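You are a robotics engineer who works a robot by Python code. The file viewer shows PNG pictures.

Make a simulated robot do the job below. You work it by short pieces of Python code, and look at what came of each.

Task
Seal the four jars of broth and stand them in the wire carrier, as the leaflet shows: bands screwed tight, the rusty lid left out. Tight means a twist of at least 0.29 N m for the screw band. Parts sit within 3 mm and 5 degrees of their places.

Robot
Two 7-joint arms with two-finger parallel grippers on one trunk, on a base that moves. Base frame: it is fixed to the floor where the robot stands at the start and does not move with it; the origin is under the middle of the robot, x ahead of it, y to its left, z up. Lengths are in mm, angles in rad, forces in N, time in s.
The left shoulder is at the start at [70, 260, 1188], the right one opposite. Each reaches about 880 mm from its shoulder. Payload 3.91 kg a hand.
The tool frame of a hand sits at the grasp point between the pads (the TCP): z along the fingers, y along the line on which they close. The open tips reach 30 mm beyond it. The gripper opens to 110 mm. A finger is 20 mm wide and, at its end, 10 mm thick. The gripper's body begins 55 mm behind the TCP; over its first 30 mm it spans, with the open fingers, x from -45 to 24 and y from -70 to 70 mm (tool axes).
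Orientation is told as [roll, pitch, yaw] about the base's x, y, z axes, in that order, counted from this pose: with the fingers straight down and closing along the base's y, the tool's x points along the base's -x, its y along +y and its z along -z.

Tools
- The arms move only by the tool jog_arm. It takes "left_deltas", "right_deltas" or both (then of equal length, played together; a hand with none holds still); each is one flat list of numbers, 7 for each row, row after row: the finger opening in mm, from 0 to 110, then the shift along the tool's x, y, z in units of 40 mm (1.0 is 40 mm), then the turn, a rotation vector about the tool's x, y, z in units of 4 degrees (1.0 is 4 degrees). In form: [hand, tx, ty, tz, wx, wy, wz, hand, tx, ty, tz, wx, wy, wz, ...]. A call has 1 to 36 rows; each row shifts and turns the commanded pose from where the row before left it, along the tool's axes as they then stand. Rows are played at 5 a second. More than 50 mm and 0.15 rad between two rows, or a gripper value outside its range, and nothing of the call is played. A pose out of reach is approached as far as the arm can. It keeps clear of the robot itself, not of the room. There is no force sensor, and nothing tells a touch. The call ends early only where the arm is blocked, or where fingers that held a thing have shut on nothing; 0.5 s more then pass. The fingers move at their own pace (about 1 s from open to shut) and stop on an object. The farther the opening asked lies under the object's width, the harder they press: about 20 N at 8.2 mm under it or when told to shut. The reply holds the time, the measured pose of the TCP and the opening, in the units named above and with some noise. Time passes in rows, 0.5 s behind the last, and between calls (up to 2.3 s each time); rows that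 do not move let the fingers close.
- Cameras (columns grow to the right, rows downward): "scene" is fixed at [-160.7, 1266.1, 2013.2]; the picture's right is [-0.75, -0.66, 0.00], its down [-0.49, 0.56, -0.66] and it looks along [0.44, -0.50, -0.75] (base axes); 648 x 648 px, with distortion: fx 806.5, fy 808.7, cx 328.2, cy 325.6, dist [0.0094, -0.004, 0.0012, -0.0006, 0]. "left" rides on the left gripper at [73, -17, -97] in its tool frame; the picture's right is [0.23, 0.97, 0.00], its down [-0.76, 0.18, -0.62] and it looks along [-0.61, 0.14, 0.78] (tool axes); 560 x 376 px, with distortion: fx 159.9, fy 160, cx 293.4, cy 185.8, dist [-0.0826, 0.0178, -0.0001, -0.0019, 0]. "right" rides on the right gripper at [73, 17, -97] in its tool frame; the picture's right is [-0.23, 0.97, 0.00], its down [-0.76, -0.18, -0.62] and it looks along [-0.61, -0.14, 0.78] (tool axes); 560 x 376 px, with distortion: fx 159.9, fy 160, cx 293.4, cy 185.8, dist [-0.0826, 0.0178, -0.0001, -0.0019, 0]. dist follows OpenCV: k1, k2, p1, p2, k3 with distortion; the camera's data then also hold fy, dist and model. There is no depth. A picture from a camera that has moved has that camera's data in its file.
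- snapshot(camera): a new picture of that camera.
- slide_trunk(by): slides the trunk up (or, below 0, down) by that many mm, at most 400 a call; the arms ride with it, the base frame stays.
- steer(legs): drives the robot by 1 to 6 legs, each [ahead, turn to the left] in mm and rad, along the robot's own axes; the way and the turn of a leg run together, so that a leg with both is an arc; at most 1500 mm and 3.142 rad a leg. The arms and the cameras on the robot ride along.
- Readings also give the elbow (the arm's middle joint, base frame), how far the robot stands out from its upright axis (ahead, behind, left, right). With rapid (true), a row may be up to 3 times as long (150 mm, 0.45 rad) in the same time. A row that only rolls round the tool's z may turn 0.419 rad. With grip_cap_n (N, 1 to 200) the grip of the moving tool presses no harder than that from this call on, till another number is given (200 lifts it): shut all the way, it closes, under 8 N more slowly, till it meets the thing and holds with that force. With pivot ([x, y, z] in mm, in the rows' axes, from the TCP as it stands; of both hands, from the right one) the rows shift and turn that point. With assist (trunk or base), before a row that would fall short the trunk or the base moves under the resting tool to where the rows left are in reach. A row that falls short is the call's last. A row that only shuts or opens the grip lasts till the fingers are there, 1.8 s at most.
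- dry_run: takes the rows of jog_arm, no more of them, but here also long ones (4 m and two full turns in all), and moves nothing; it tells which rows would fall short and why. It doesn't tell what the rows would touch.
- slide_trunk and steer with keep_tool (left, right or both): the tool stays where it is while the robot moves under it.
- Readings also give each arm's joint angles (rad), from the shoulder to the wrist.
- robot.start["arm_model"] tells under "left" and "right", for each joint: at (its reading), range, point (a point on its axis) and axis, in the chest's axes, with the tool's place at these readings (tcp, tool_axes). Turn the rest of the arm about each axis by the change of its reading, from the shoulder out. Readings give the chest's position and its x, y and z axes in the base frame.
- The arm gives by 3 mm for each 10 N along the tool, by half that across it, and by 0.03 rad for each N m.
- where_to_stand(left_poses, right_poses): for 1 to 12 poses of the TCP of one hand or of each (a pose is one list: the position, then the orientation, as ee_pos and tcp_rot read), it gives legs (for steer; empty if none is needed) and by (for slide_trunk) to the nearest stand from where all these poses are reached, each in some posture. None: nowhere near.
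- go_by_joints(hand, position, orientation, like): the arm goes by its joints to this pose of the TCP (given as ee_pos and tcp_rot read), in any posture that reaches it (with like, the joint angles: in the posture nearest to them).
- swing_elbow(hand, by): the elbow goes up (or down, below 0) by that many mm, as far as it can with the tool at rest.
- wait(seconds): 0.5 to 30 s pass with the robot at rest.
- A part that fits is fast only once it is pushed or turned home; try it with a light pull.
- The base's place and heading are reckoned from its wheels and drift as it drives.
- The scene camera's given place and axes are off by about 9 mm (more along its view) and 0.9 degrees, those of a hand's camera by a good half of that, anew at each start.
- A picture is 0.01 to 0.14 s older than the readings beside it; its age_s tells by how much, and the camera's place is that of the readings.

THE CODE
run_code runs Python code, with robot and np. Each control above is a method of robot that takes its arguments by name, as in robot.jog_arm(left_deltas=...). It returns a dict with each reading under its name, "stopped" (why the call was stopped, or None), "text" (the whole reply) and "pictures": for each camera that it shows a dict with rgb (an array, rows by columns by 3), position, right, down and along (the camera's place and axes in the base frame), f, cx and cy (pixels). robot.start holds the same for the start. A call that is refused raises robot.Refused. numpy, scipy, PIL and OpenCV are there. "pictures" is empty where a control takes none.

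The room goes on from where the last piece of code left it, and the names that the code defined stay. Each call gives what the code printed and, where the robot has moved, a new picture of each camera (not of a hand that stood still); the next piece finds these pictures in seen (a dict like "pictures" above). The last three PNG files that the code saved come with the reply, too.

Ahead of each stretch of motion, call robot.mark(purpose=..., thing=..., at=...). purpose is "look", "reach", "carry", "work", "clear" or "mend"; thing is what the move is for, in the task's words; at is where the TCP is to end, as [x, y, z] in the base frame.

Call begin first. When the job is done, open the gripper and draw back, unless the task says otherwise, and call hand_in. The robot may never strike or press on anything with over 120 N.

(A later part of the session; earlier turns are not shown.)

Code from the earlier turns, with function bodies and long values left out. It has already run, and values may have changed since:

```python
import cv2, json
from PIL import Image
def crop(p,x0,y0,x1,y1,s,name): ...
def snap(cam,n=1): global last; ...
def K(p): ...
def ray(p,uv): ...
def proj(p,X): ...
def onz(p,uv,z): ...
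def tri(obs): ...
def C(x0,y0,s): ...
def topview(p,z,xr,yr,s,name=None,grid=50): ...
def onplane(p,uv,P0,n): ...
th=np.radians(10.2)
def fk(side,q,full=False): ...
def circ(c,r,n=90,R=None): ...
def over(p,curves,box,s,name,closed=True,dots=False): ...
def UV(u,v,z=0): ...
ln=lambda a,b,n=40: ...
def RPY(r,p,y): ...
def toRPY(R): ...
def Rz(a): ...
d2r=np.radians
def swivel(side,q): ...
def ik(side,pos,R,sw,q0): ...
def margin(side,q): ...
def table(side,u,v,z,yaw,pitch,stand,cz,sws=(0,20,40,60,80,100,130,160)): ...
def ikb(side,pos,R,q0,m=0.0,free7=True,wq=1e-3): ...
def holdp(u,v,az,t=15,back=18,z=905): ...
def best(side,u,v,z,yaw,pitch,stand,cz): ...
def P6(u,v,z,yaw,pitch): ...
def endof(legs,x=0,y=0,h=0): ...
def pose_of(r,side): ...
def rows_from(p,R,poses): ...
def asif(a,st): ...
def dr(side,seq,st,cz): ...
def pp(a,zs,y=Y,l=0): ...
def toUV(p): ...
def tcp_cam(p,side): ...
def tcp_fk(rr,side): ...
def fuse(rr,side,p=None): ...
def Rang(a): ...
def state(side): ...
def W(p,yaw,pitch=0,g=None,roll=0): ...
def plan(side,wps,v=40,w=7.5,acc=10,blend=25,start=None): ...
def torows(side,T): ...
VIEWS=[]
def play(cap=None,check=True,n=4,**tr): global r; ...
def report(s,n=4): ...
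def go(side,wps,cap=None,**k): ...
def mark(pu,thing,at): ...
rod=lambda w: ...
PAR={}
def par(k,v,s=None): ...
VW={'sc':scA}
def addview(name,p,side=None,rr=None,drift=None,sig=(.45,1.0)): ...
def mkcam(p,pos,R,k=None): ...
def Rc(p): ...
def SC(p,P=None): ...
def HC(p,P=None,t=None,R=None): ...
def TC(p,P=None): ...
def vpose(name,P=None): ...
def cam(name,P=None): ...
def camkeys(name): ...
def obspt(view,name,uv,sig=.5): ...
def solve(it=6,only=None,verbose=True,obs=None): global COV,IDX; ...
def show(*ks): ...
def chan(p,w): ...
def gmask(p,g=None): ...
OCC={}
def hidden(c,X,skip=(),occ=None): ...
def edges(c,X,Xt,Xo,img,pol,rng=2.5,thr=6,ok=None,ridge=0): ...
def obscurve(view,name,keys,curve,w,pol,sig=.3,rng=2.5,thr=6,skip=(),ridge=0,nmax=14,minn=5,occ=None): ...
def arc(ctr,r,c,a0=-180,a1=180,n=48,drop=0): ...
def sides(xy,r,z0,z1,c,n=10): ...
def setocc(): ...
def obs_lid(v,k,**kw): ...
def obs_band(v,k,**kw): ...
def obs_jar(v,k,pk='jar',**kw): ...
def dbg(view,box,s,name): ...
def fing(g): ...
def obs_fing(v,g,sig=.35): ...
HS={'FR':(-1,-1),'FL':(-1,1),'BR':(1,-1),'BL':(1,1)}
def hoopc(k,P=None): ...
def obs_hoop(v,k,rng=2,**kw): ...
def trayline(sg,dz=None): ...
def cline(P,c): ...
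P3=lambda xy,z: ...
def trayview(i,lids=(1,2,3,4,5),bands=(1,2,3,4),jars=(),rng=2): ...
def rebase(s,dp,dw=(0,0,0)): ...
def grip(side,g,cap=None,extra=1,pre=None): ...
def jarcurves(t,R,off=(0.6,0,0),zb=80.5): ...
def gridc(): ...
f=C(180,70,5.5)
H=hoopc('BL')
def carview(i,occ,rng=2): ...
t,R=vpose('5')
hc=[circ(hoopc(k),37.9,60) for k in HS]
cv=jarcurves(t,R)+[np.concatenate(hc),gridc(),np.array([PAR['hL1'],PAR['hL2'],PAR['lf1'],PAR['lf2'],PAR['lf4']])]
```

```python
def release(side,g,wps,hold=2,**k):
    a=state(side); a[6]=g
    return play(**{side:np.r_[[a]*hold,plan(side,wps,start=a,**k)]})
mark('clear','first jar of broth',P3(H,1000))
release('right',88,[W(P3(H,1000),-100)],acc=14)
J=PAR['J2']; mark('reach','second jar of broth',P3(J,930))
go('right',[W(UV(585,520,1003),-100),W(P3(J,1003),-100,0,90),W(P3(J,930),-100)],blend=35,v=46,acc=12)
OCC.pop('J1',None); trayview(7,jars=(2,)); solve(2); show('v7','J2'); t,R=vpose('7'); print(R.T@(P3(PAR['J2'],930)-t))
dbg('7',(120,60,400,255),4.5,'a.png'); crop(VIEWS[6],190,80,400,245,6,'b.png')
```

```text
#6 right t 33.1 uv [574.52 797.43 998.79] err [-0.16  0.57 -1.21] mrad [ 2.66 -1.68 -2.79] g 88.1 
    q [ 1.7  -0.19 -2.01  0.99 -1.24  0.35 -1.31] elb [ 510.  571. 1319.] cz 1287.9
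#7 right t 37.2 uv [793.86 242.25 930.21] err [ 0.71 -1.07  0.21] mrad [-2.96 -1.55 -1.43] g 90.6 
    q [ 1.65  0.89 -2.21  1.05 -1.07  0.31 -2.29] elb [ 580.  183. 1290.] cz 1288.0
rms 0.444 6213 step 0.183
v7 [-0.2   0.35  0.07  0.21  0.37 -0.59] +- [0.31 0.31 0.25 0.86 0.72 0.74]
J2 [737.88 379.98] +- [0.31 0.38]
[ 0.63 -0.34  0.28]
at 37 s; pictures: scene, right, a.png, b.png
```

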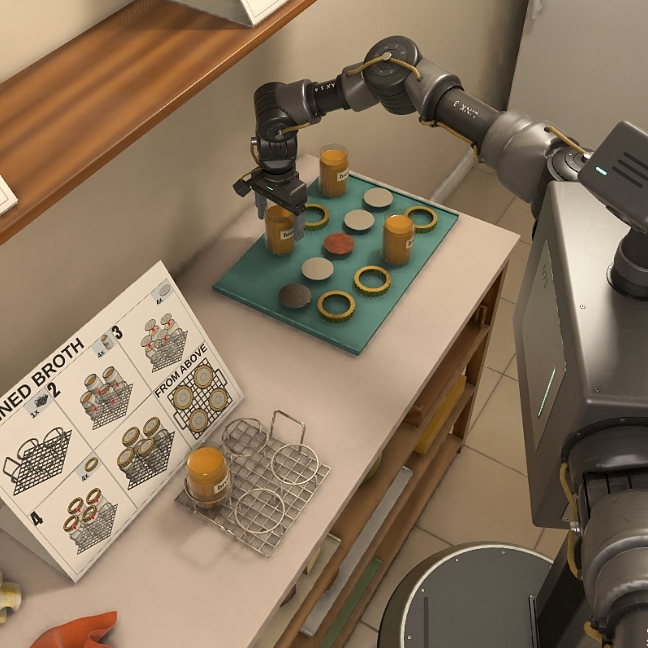

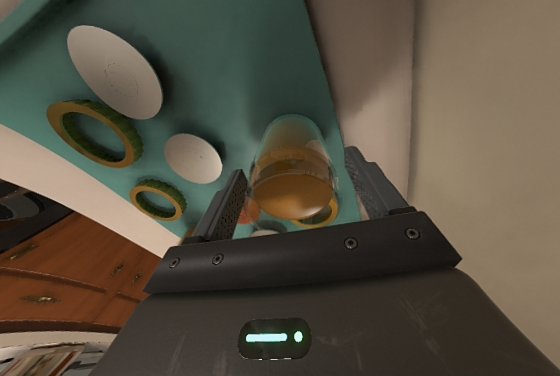

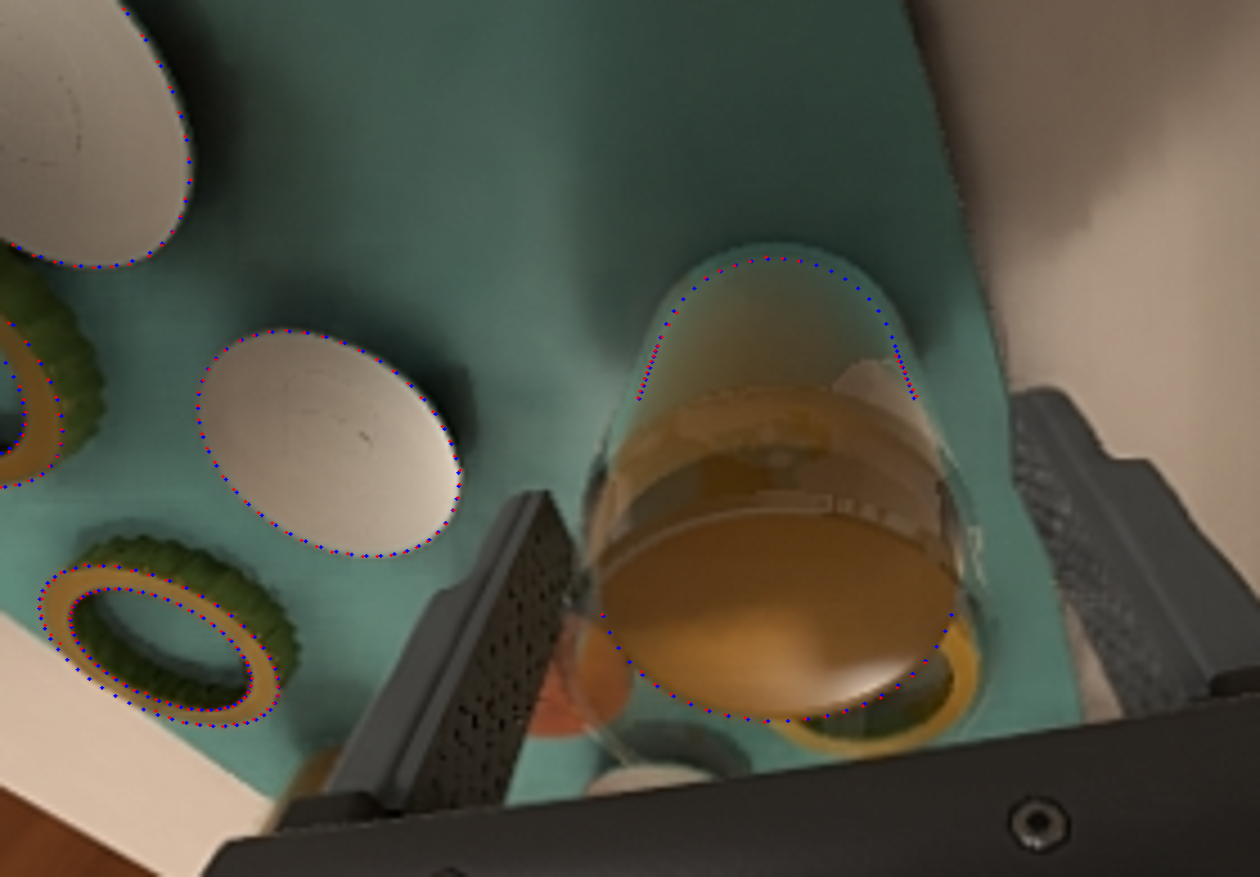

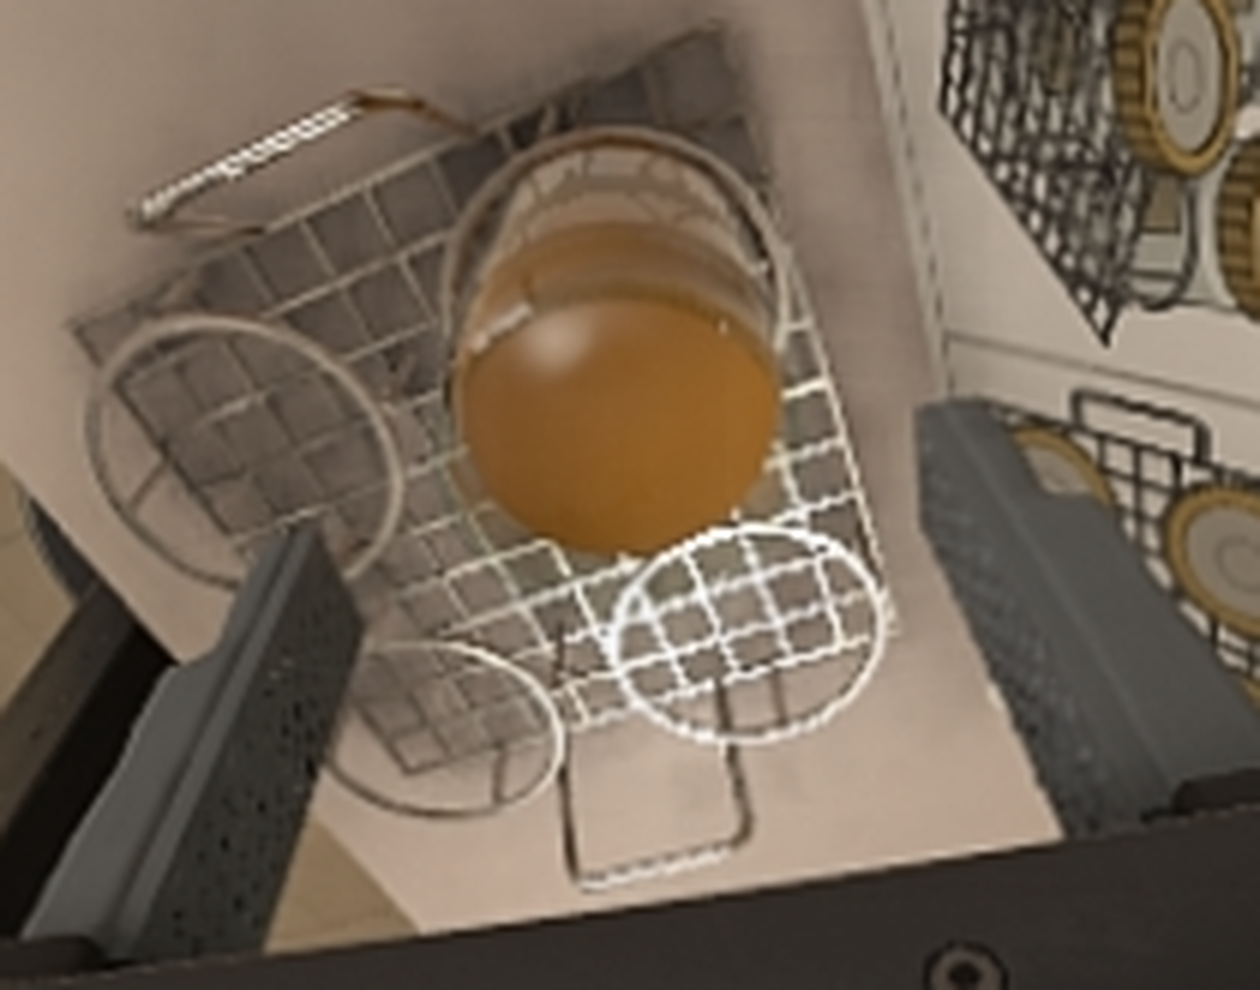

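```python
def oncyl(c,uv,xy,rr=34.2):
    d=ray(c,uv); o=c['position'][:2]-xy; a=d[:2]@d[:2]; b=o@d[:2]; q=b*b-a*(o@o-rr*rr); k=(-b-np.sqrt(max(q,0)))/a; X=c['position']+k*d
    return (np.degrees(np.arctan2(*(X[:2]-xy)[::-1])-th)%360).round(1),X[2].round(1)
def unwrap(c,xy,rr,z0,z1,a0=90,a1=270,s=4):
    A,Z=np.meshgrid(d2r(np.arange(a0,a1,1/s))+th,np.arange(z1,z0,-1/s*1.0))
    uv=proj(c,np.c_[xy[0]+rr*np.cos(A.ravel()),xy[1]+rr*np.sin(A.ravel()),Z.ravel()]).reshape(*A.shape,2).astype(np.float32)
    im=cv2.remap(c['rgb'],uv[...,0],uv[...,1],cv2.INTER_CUBIC)
    for a in range(a0,a1,10): cv2.line(im,((a-a0)*s,0),((a-a0)*s,8 if a%30 else 16),(255,0,0) if a!=180 else (0,0,255),1)
    return im
Image.fromarray(np.concatenate([np.concatenate([unwrap(cam(v),PAR['J%d'%i],34.2,880,930) for v in ('sc','R4')],1) for i in (1,2,3,4)])).save('a.png')
```

```text
at 37 s; pictures: a.png
```

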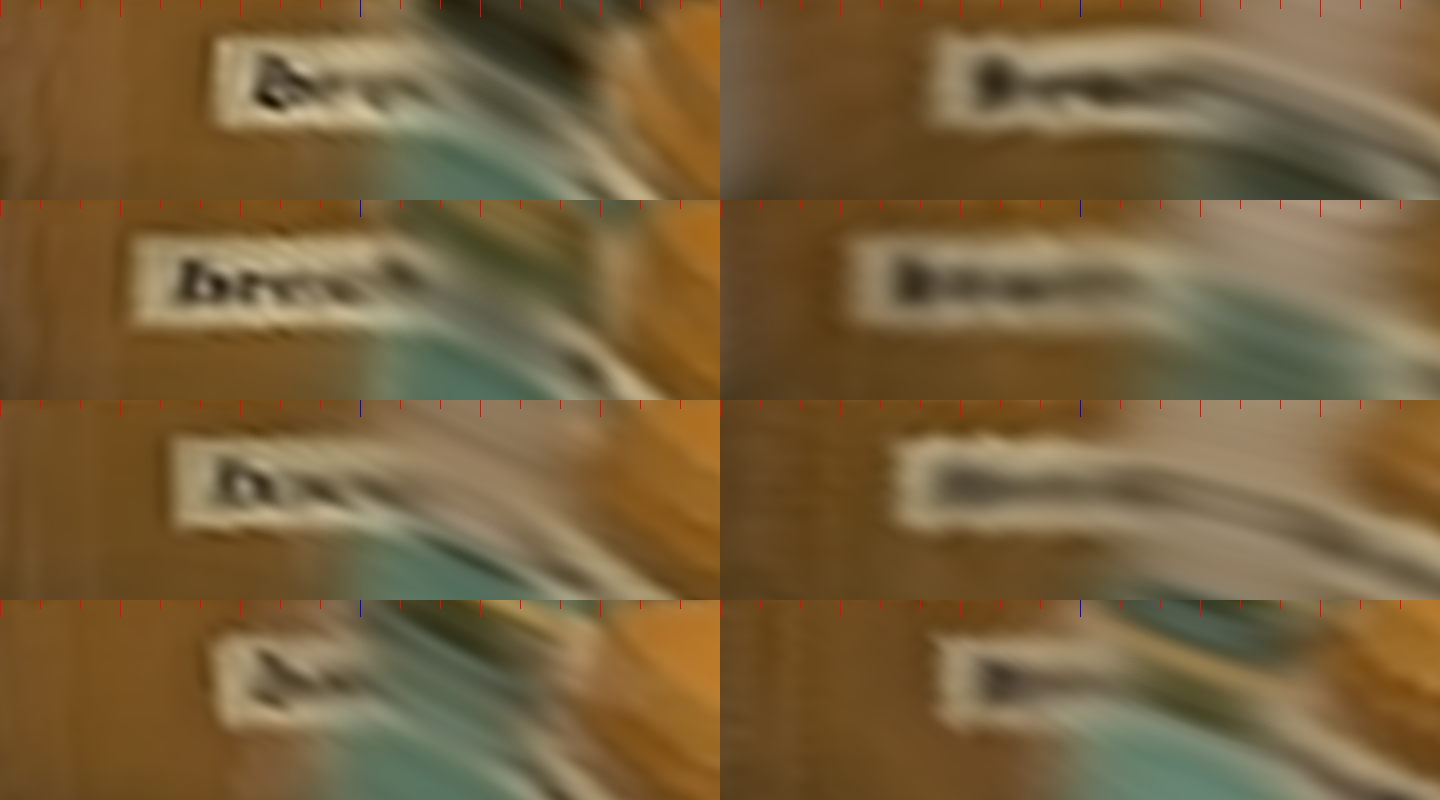

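```python
Image.fromarray(np.concatenate([np.concatenate([unwrap(cam(v),PAR['J%d'%i],34.2,880,930) for v in ('L1','R1')],1) for i in (1,2,4)])).save('b.png')
grip('right',0)
H=hoopc('BR'); J=PAR['J2']
mark('carry','second jar of broth',P3(H,925))
go('right',[W(P3(J,985),-100),W(UV(580,520,1002),-87),W(P3(H,1002),-87),W(P3(H,972)+UV(0,-.5),-87)],blend=35,v=38,acc=9)
i=len(VIEWS)-1; OCC.pop('J2',None); HB=hoopc('BL')
carview(i,{'a':(H[0],H[1],888,992,35),'b':(HB[0],HB[1],845,950,34)}); solve(2); show('v%d'%i,'car','hoop'); print(toUV(hoopc('BR')),toUV(vpose(str(i))[0]))
t,R=vpose(str(i)); hc=[circ(hoopc(k),37.9,60) for k in HS]
over(cam(str(i)),jarcurves(t,R)+[np.concatenate(hc),gridc()],(150,30,430,240),4.5,'a.png',dots=True)
```

```text
#8 right t 38.3 uv [793.63 242.6  929.98] err [ 0.42 -0.77 -0.02] mrad [-3.47 -2.59 -1.13] g 67.8 
    q [ 1.65  0.89 -2.21  1.06 -1.07  0.31 -2.29] elb [ 580.  183. 1290.] cz 1288.0
#9 right t 42.9 uv [572.41 696.86 970.38] err [-0.33 -0.07 -1.62] mrad [-1.78 -5.23  0.17] g 67.8 
    q [ 1.68  0.11 -1.97  1.48 -1.2   0.14 -1.37] elb [ 575.  474. 1316.] cz 1286.1
rms 0.451 6300 step 0.358
v9 [ 0.21  0.39  0.08  0.22 -0.01 -0.79] +- [0.27 0.26 0.34 0.97 0.96 0.93]
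car [382.91 829.21 159.67] +- [0.24 0.27 1.3 ]
hoop [879.56  50.01  37.99] +- [0.47 0.08 0.07]
[572.78 697.38 879.56] [572.69 697.21 970.46]
at 43 s; pictures: scene, right, b.png, a.png
```

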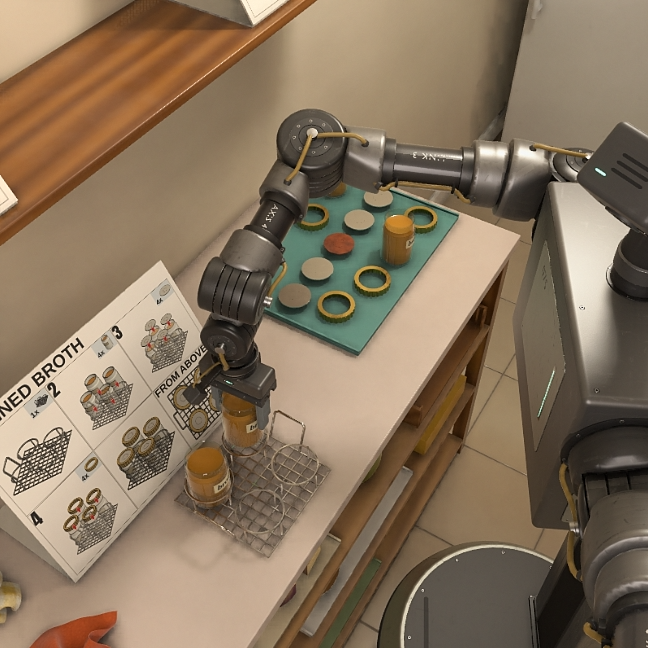

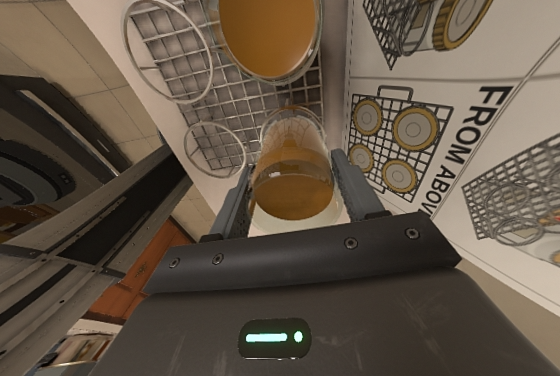

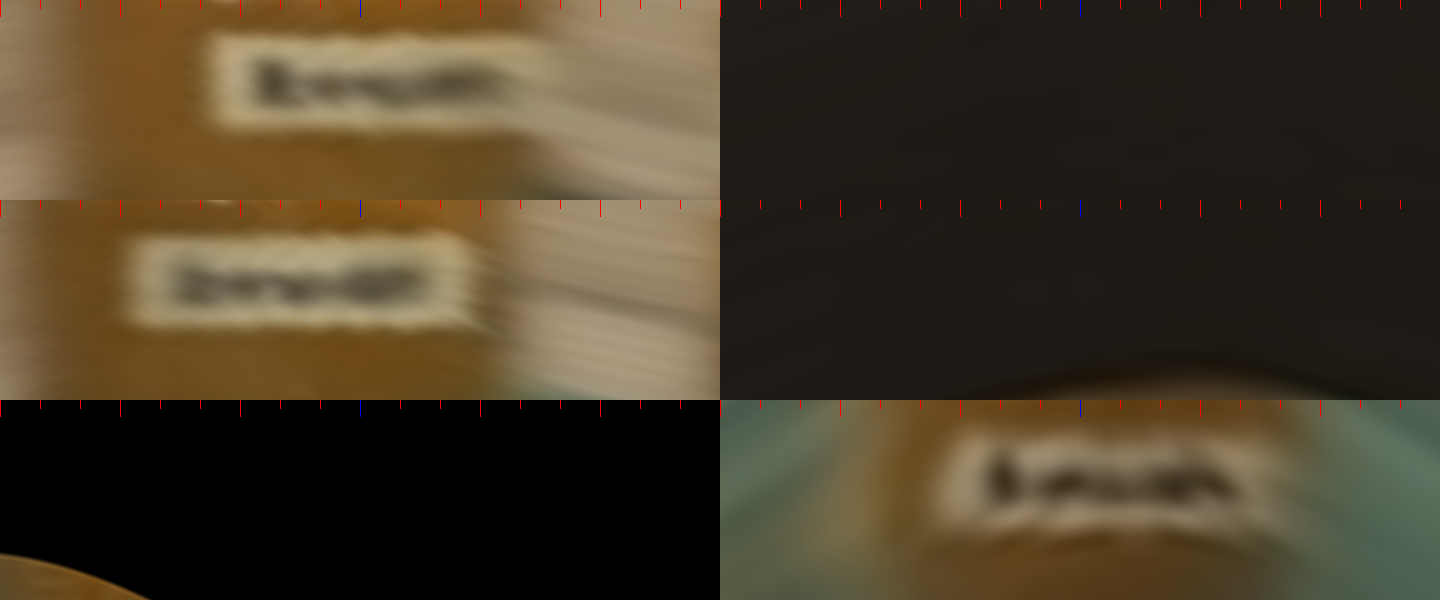

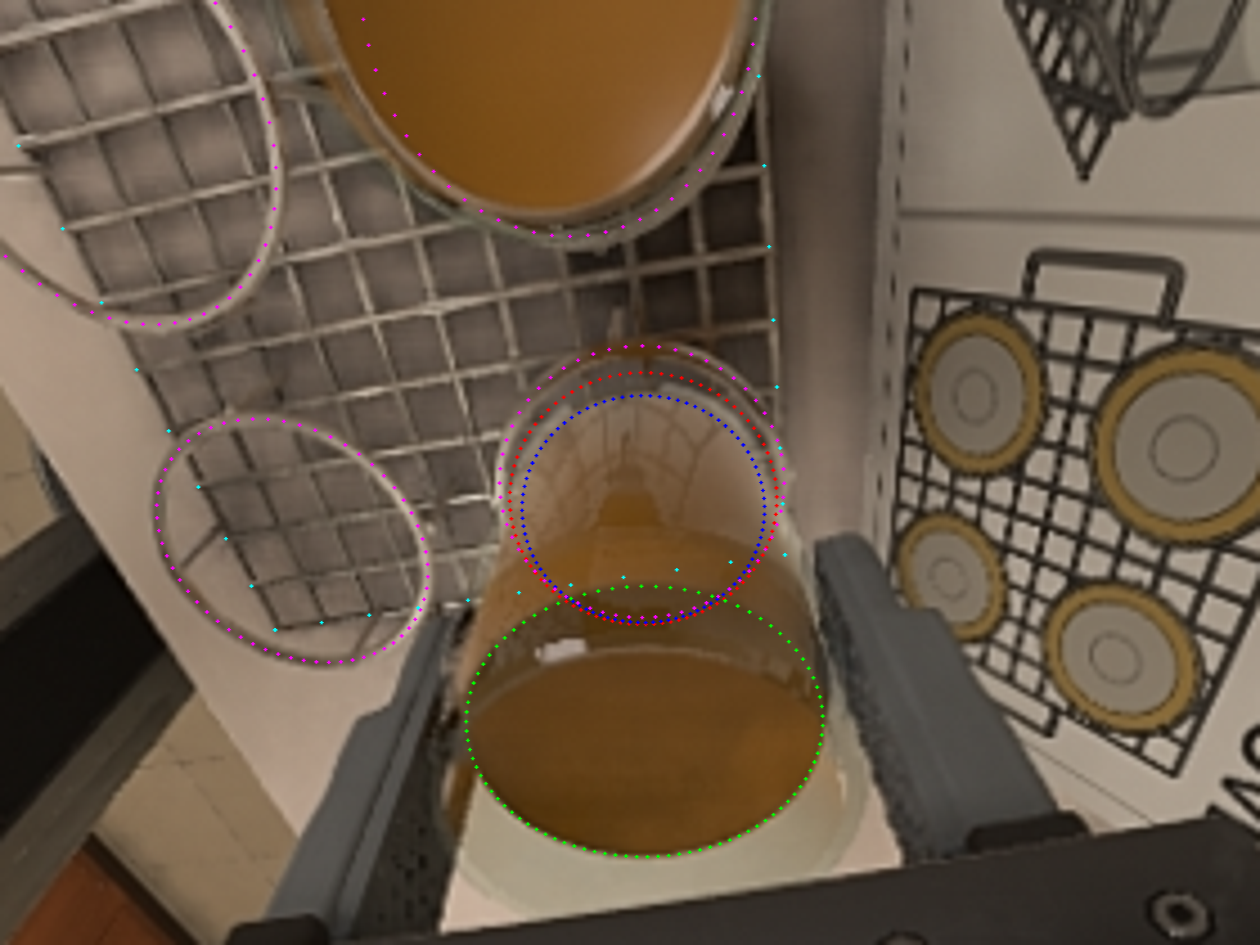

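```python
H=hoopc('BR')
go('right',[W(P3(H,925)+UV(-.2,-.7),-87)],v=12,acc=3.5)
e=VIEWS[-1]['tcp'][2]; assert 924.5<e<928,e
mark('clear','second jar of broth',P3(H,1000))
release('right',88,[W(P3(H,1000),-87)],acc=14)
J=PAR['J4']; mark('reach','third jar of broth',P3(J,930))
go('right',[W(P3(J,1005),-95,0,90),W(P3(J,930),-95)],blend=35,v=46,acc=12)
i=len(VIEWS)-1; trayview(i,jars=(4,)); solve(2); show('v%d'%i,'J4'); t,R=vpose(str(i)); print(R.T@(P3(PAR['J4'],930)-t))
dbg(str(i),(180,0,480,255),4,'a.png')
```

```text
#10 right t 44.7 uv [573.01 697.14 925.8 ] err [0.34 0.54 0.8 ] mrad [-1.19 -5.16  0.03] g 67.8 
    q [ 1.6   0.1  -2.01  1.42 -1.15  0.09 -1.41] elb [ 570.  481. 1284.] cz 1286.2
#11 right t 46.9 uv [573.07 697.77 998.45] err [ 0.22  0.44 -1.55] mrad [ 0.23 -5.14 -0.07] g 87.8 
    q [ 1.74  0.12 -1.97  1.5  -1.21  0.19 -1.35] elb [ 572.  470. 1342.] cz 1286.1
NOT MOVED right hand would fall short: row 14 (row 14: joint 3, 5 at its end (1 is at the shoulder); short by 20.0 mm and 0.0 rad; another posture of the arm reaches the last pose; with assist the robot looks for a place from which the rows are in reach)
Traceback (most recent call last):
  File "code42", line 8, in <module>
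    go('right',[W(P3(J,1005),-95,0,90),W(P3(J,930),-95)],blend=35,v=46,acc=12)
    ~~^^^^^^^^^^^^^^^^^^^^^^^^^^^^^^^^^^^^^^^^^^^^^^^^^^^^^^^^^^^^^^^^^^^^^^^^
  File "code23", line 64, in go
    def go(side,wps,cap=None,**k): return play(cap=cap,**{side:plan(side,wps,**k)})
                                          ~~~~^^^^^^^^^^^^^^^^^^^^^^^^^^^^^^^^^^^^^
  File "code23", line 53, in play
    if 'every row is in reach' not in o['text']: print('NOT MOVED',o['text']); raise RuntimeError('reach')
                                                                               ^^^^^^^^^^^^^^^^^^^^^^^^^^^
RuntimeError: reach
at 47 s; pictures: scene, right
```

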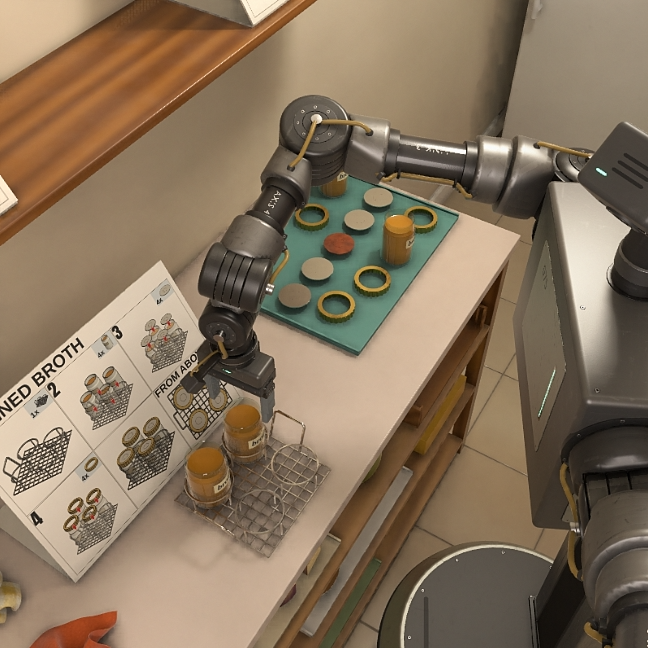

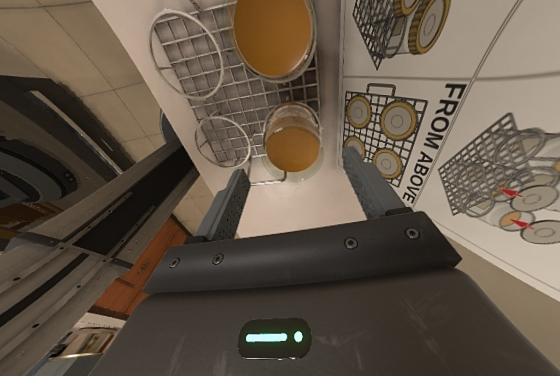

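```python
J=PAR['J4']; mark('reach','third jar of broth',P3(J,930))
go('right',[W(UV(571,600,1000),-90),W(P3(J,934)+UV(0,70),-92,0,94),W(P3(J,930),-92)],blend=35,v=46,acc=11)
i=len(VIEWS)-1; trayview(i,jars=(4,)); solve(2); show('v%d'%i,'J4'); t,R=vpose(str(i)); print(R.T@(P3(PAR['J4'],930)-t))
dbg(str(i),(180,0,480,255),4,'a.png')
```

```text
#12 right t 50.7 uv [569.53 144.41 929.33] err [ 0.3  -0.35 -0.67] mrad [ 2.48 -3.24  3.8 ] g 93.6 
    q [ 1.75  1.59 -2.11  1.97 -1.23 -0.14 -2.3 ] elb [ 414.  -10. 1276.] cz 1288.0
rms 0.455 6536 step 0.178
v12 [-0.22  0.64  0.26  0.28 -0.71  0.76] +- [0.28 0.28 0.23 0.94 0.74 0.74]
J4 [534.83 243.01] +- [0.28 0.34]
[-0.62  0.   -0.41]
at 51 s; pictures: scene, right, a.png
```

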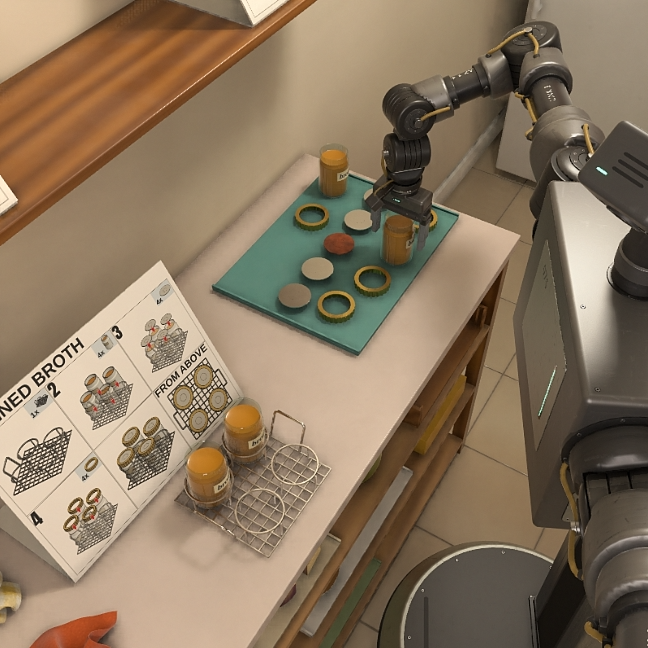

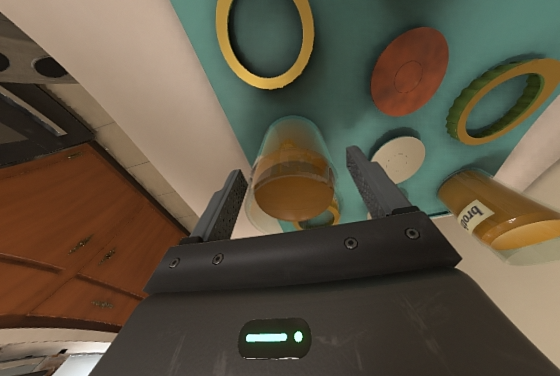

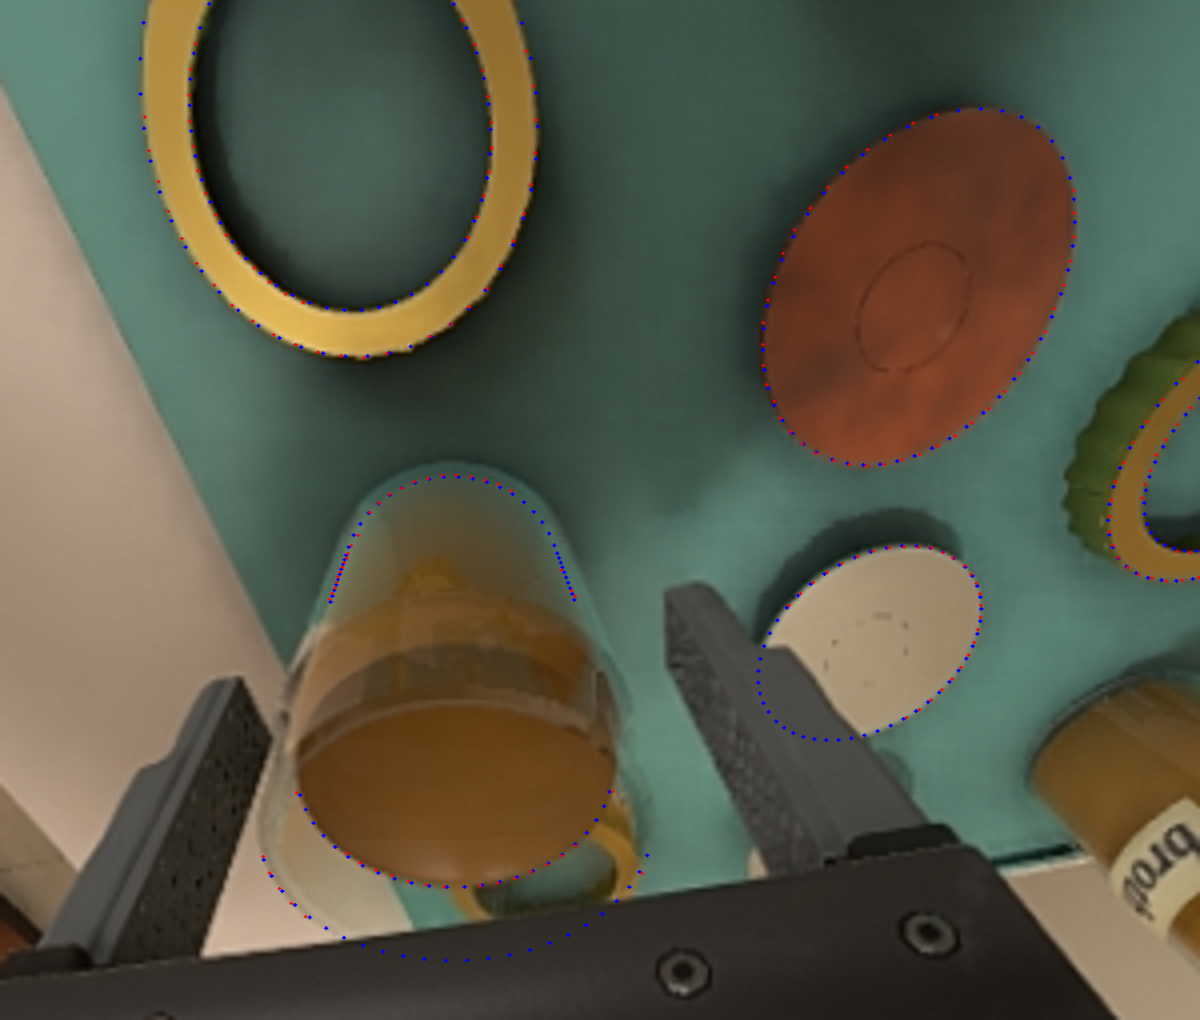

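```python
obs_jar('12','J3',rng=2)
grip('right',0)
H=hoopc('FL'); J=PAR['J4']
mark('carry','third jar of broth',P3(H,925))
go('right',[W(P3(J,972),-92),W(UV(473,540,1002),-99.5),W(P3(H,1002),-99.5),W(P3(H,972),-99.5)],blend=30,v=38,acc=9)
i=len(VIEWS)-1; OCC.pop('J4',None)
def jocc(ks,top=950): return {k:(*hoopc(k)[:2],845,top,34.5) for k in ks}
carview(i,{'a':(H[0],H[1],888,992,35),**jocc(['BL','BR'])}); solve(2); show('v%d'%i,'car','hoop'); print(toUV(hoopc('FL')),toUV(vpose(str(i))[0]))
t,R=vpose(str(i)); hc=[circ(hoopc(k),37.9,60) for k in HS]
over(cam(str(i)),jarcurves(t,R,(-.6,0,0),80)+[np.concatenate(hc),gridc()],(190,60,470,240),4.5,'a.png',dots=True)
```

```text
#13 right t 51.6 uv [569.7  144.52 929.2 ] err [ 0.45 -0.21 -0.8 ] mrad [ 2.59 -2.86  3.98] g 67.0 
    q [ 1.75  1.59 -2.11  1.97 -1.23 -0.14 -2.3 ] elb [ 414.  -10. 1276.] cz 1288.0
#14 right t 56.8 uv [474.06 800.14 970.59] err [-0.56  0.84 -1.41] mrad [-0.55 -1.88 -0.19] g 67.0 
    q [ 1.68 -0.21 -1.96  1.32 -1.2   0.2  -0.98] elb [ 507.  577. 1313.] cz 1287.3
rms 0.462 6630 step 0.221
v14 [ 0.35 -0.47  0.12 -0.18 -0.12 -0.25] +- [0.28 0.27 0.41 0.99 0.98 0.97]
car [382.76 829.28 159.93] +- [0.22 0.25 1.22]
hoop [879.43  50.07  38.05] +- [0.46 0.08 0.07]
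[474.41 799.36 879.43] [474.32 799.62 970.71]
at 57 s; pictures: scene, right, a.png
```

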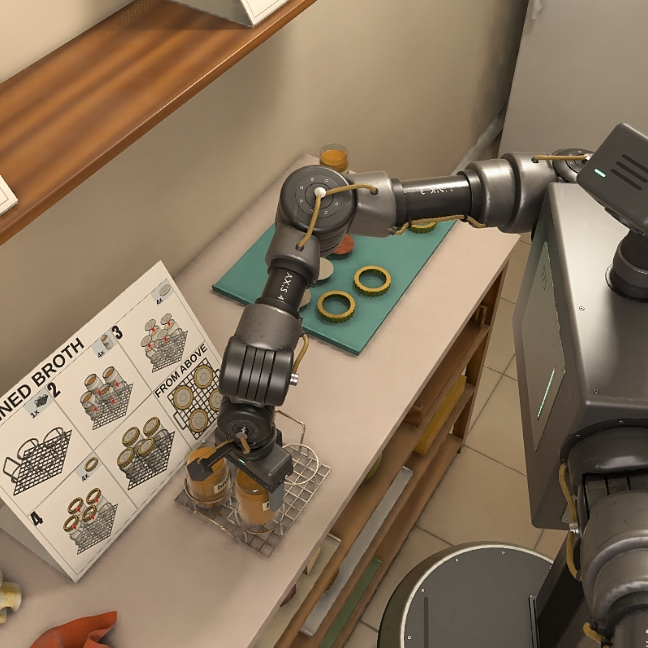

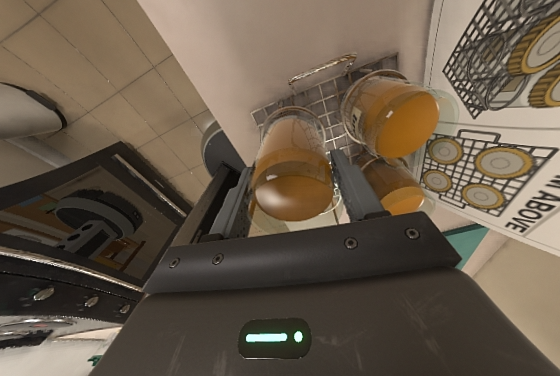

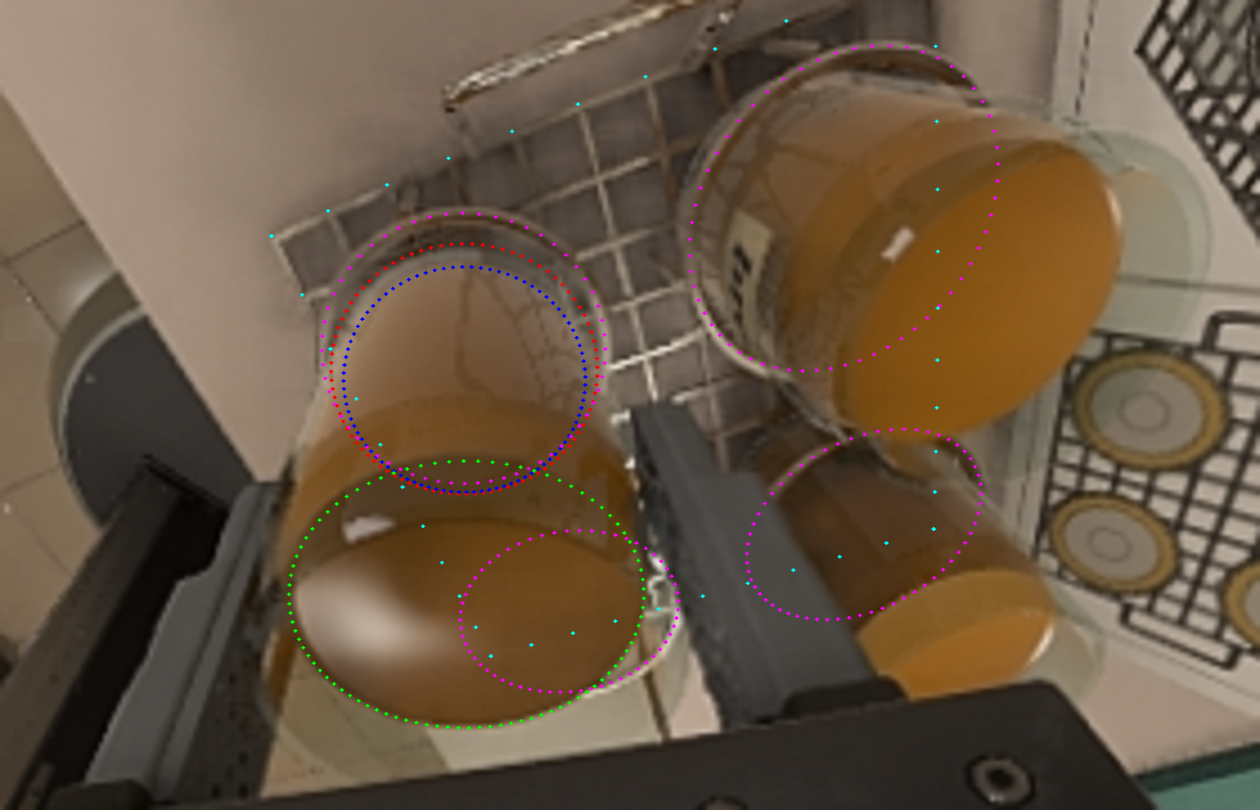

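```python
H=hoopc('FL')
go('right',[W(P3(H,924.5)+UV(0,-.3),-99.5)],v=12,acc=3.5)
e=VIEWS[-1]['tcp'][2]; assert 923.8<e<928,e
mark('clear','third jar of broth',P3(H,1000))
release('right',82,[W(P3(H,1000),-99.5)],acc=14)
def test(side,wps,**k):
    T=plan(side,wps,**k)
    if len(T)>36: T=T[np.unique(np.linspace(0,len(T)-1,36).round().astype(int))]
    return robot.dry_run(**{side+'_deltas':torows(side,T)})['text'][:200]
J=PAR['J3']; HF=hoopc('FR')
for yaw,pit in ((-100,0),(-180,10),(-180,20),(-185,25)):
    print(yaw,pit,test('right',[W(UV(500,600,1003),-110),W(P3(J,1000),yaw,pit,92),W(P3(J,926),yaw,pit),W(P3(J,970),yaw,pit),W(UV(480,550,1000),yaw,pit),W(P3(HF,1000),yaw,pit),W(P3(HF,921),yaw,pit)],blend=0,v=50))
```

```text
#15 right t 58.5 uv [474.31 799.14 925.61] err [-0.11  0.06  1.11] mrad [ 0.82 -3.06  0.21] g 67.0 
    q [ 1.59 -0.23 -2.01  1.26 -1.15  0.15 -1.01] elb [ 500.  584. 1284.] cz 1287.5
#16 right t 60.8 uv [473.96 798.71 999.45] err [-0.33 -0.72 -0.55] mrad [ 0.44 -3.83 -0.04] g 82.0 
    q [ 1.73 -0.2  -1.94  1.35 -1.22  0.23 -0.96] elb [ 507.  572. 1336.] cz 1289.8
-100 0 every row is in reach
-180 10 every row is in reach
-180 20 every row is in reach
-185 25 every row is in reach
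at 61 s; pictures: scene, right
```

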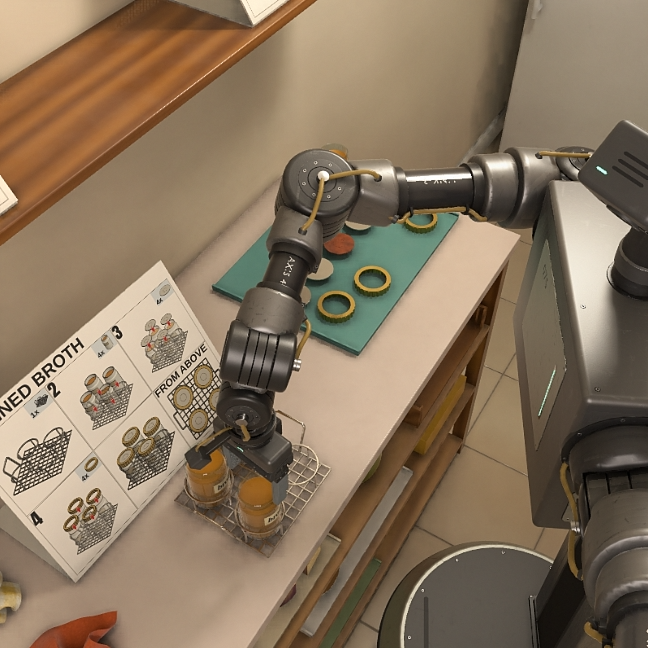

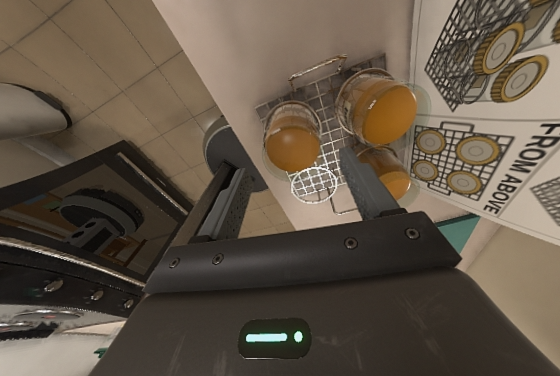

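```python
J=PAR['J3']
print(test('right',[W(UV(500,600,1003),-100),W(P3(J,950)+UV(0,75),-100,0,94),W(P3(J,932)+UV(10,-5),-100)],v=46))
mark('reach','fourth jar of broth',P3(J,932))
go('right',[W(UV(530,600,1003),-100),W(P3(J,950)+UV(0,85),-92,0,96),W(P3(J,932),-92)],blend=35,v=46,acc=11)
i=len(VIEWS)-1; trayview(i,jars=(3,)); solve(2); show('v%d'%i,'J3'); t,R=vpose(str(i)); print(R.T@(P3(PAR['J3'],932)-t))
dbg(str(i),(100,0,400,255),4,'a.png')
```

```text
right hand would fall short: row 23, 24 (row 23: joint 3 at its end (1 is at the shoulder); short by 12.0 mm and 0.0 rad; another posture of the arm reaches the last pose; with assist the robot looks 
#17 right t 65.8 uv [794.02  22.96 933.39] err [-0.45  0.53  1.39] mrad [ 2.07 -4.97  2.48] g 95.2 
    q [ 1.46  0.93 -2.56  0.37 -0.88  0.92 -2.82] elb [ 566.  158. 1234.] cz 1287.9
rms 0.462 6912 step 0.272
v17 [ 0.57  0.04  0.45 -0.23  0.39 -0.46] +- [0.28 0.28 0.21 0.87 0.69 0.68]
J3 [777.4  162.82] +- [0.29 0.37]
[-0.35 -0.64  1.84]
at 66 s; pictures: scene, right, a.png
```

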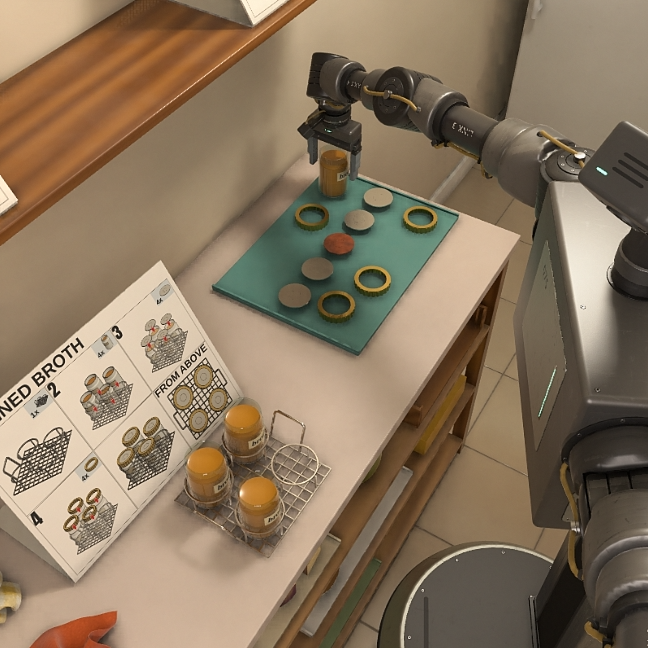

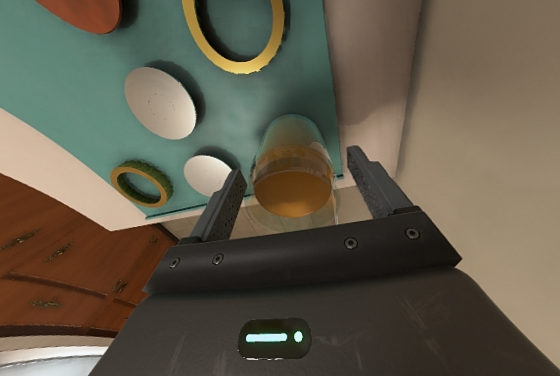

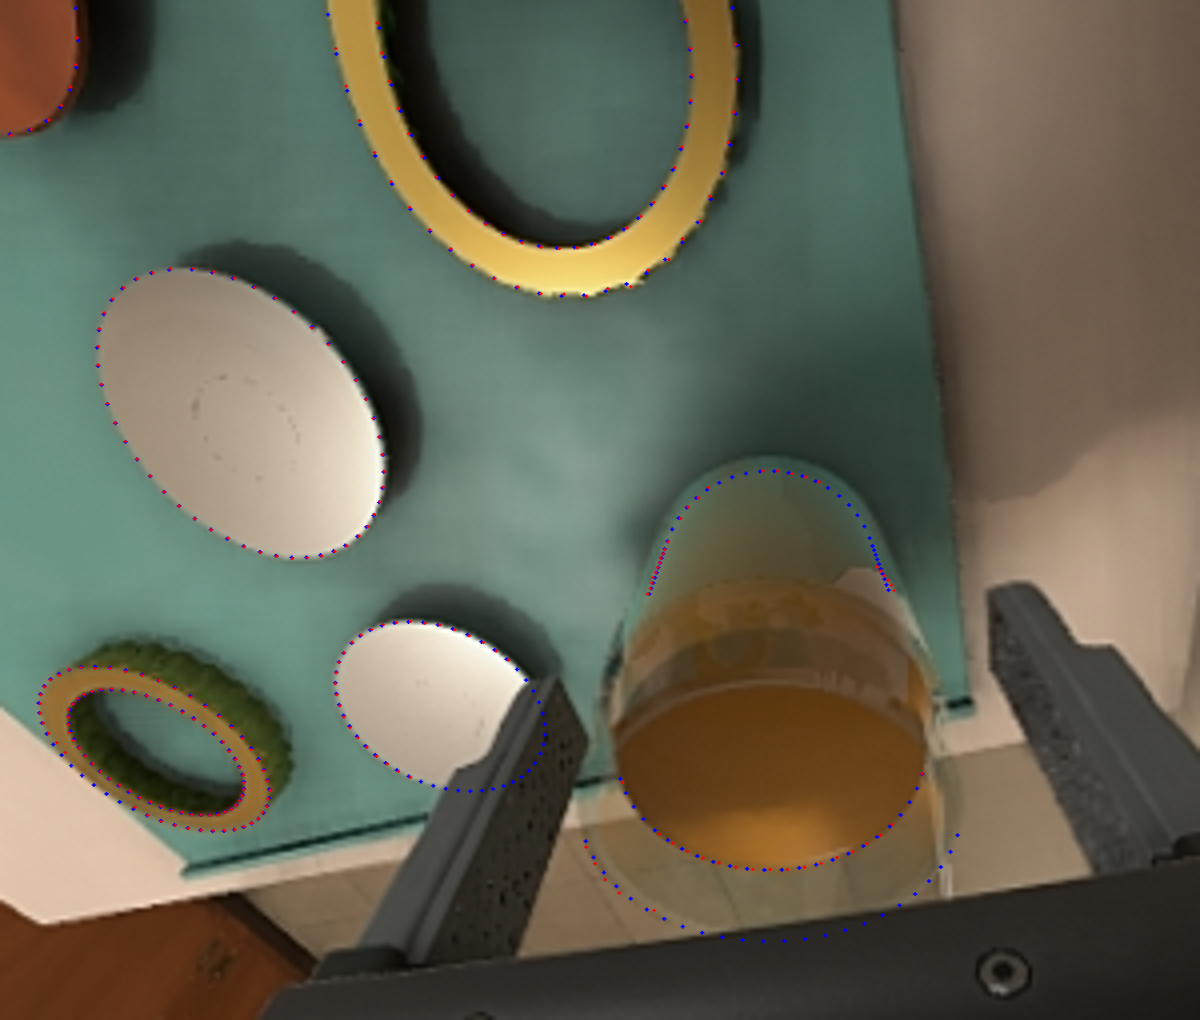

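```python
grip('right',0)
H=hoopc('FR'); J=PAR['J3']
mark('carry','fourth jar of broth',P3(H,928))
go('right',[W(P3(J,976)+UV(-5,3),-92),W(UV(640,290,985),-90),W(UV(473,560,1005),-89),W(P3(H,1005),-89),W(P3(H,975),-89)],blend=30,v=38,acc=9)
i=len(VIEWS)-1; OCC.pop('J3',None)
carview(i,{'a':(H[0],H[1],888,992,35),**jocc(['BL','BR','FL'])}); solve(2); show('v%d'%i,'car','hoop'); print(toUV(hoopc('FR')),toUV(vpose(str(i))[0]))
t,R=vpose(str(i)); hc=[circ(hoopc(k),37.9,60) for k in HS]
over(cam(str(i)),jarcurves(t,R,(-.3,0,0),84)+[np.concatenate(hc),gridc()],(190,30,470,240),4.5,'a.png',dots=True)
```

```text
#18 right t 67.0 uv [793.71  22.61 933.07] err [-0.7   0.13  1.07] mrad [ 1.64 -3.68  1.68] g 67.6 
    q [ 1.46  0.93 -2.56  0.37 -0.88  0.92 -2.82] elb [ 566.  158. 1234.] cz 1287.8
#19 right t 72.8 uv [472.03 699.56 974.43] err [-0.57  0.15 -0.57] mrad [-3.94 -2.7   3.85] g 67.6 
    q [ 1.7   0.04 -1.93  1.77 -1.21  0.06 -0.99] elb [ 560.  498. 1324.] cz 1285.3
rms 0.464 6943 step 0.043
v19 [ 0.02  0.19  0.26  0.13 -0.04  0.08] +- [0.25 0.24 0.39 0.98 0.98 0.92]
car [382.74 829.29 159.19] +- [0.2  0.24 1.1 ]
hoop [879.39  50.03  38.08] +- [0.45 0.07 0.06]
[472.58 699.33 879.39] [472.08 699.74 974.69]
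at 73 s; pictures: scene, right, a.png
```

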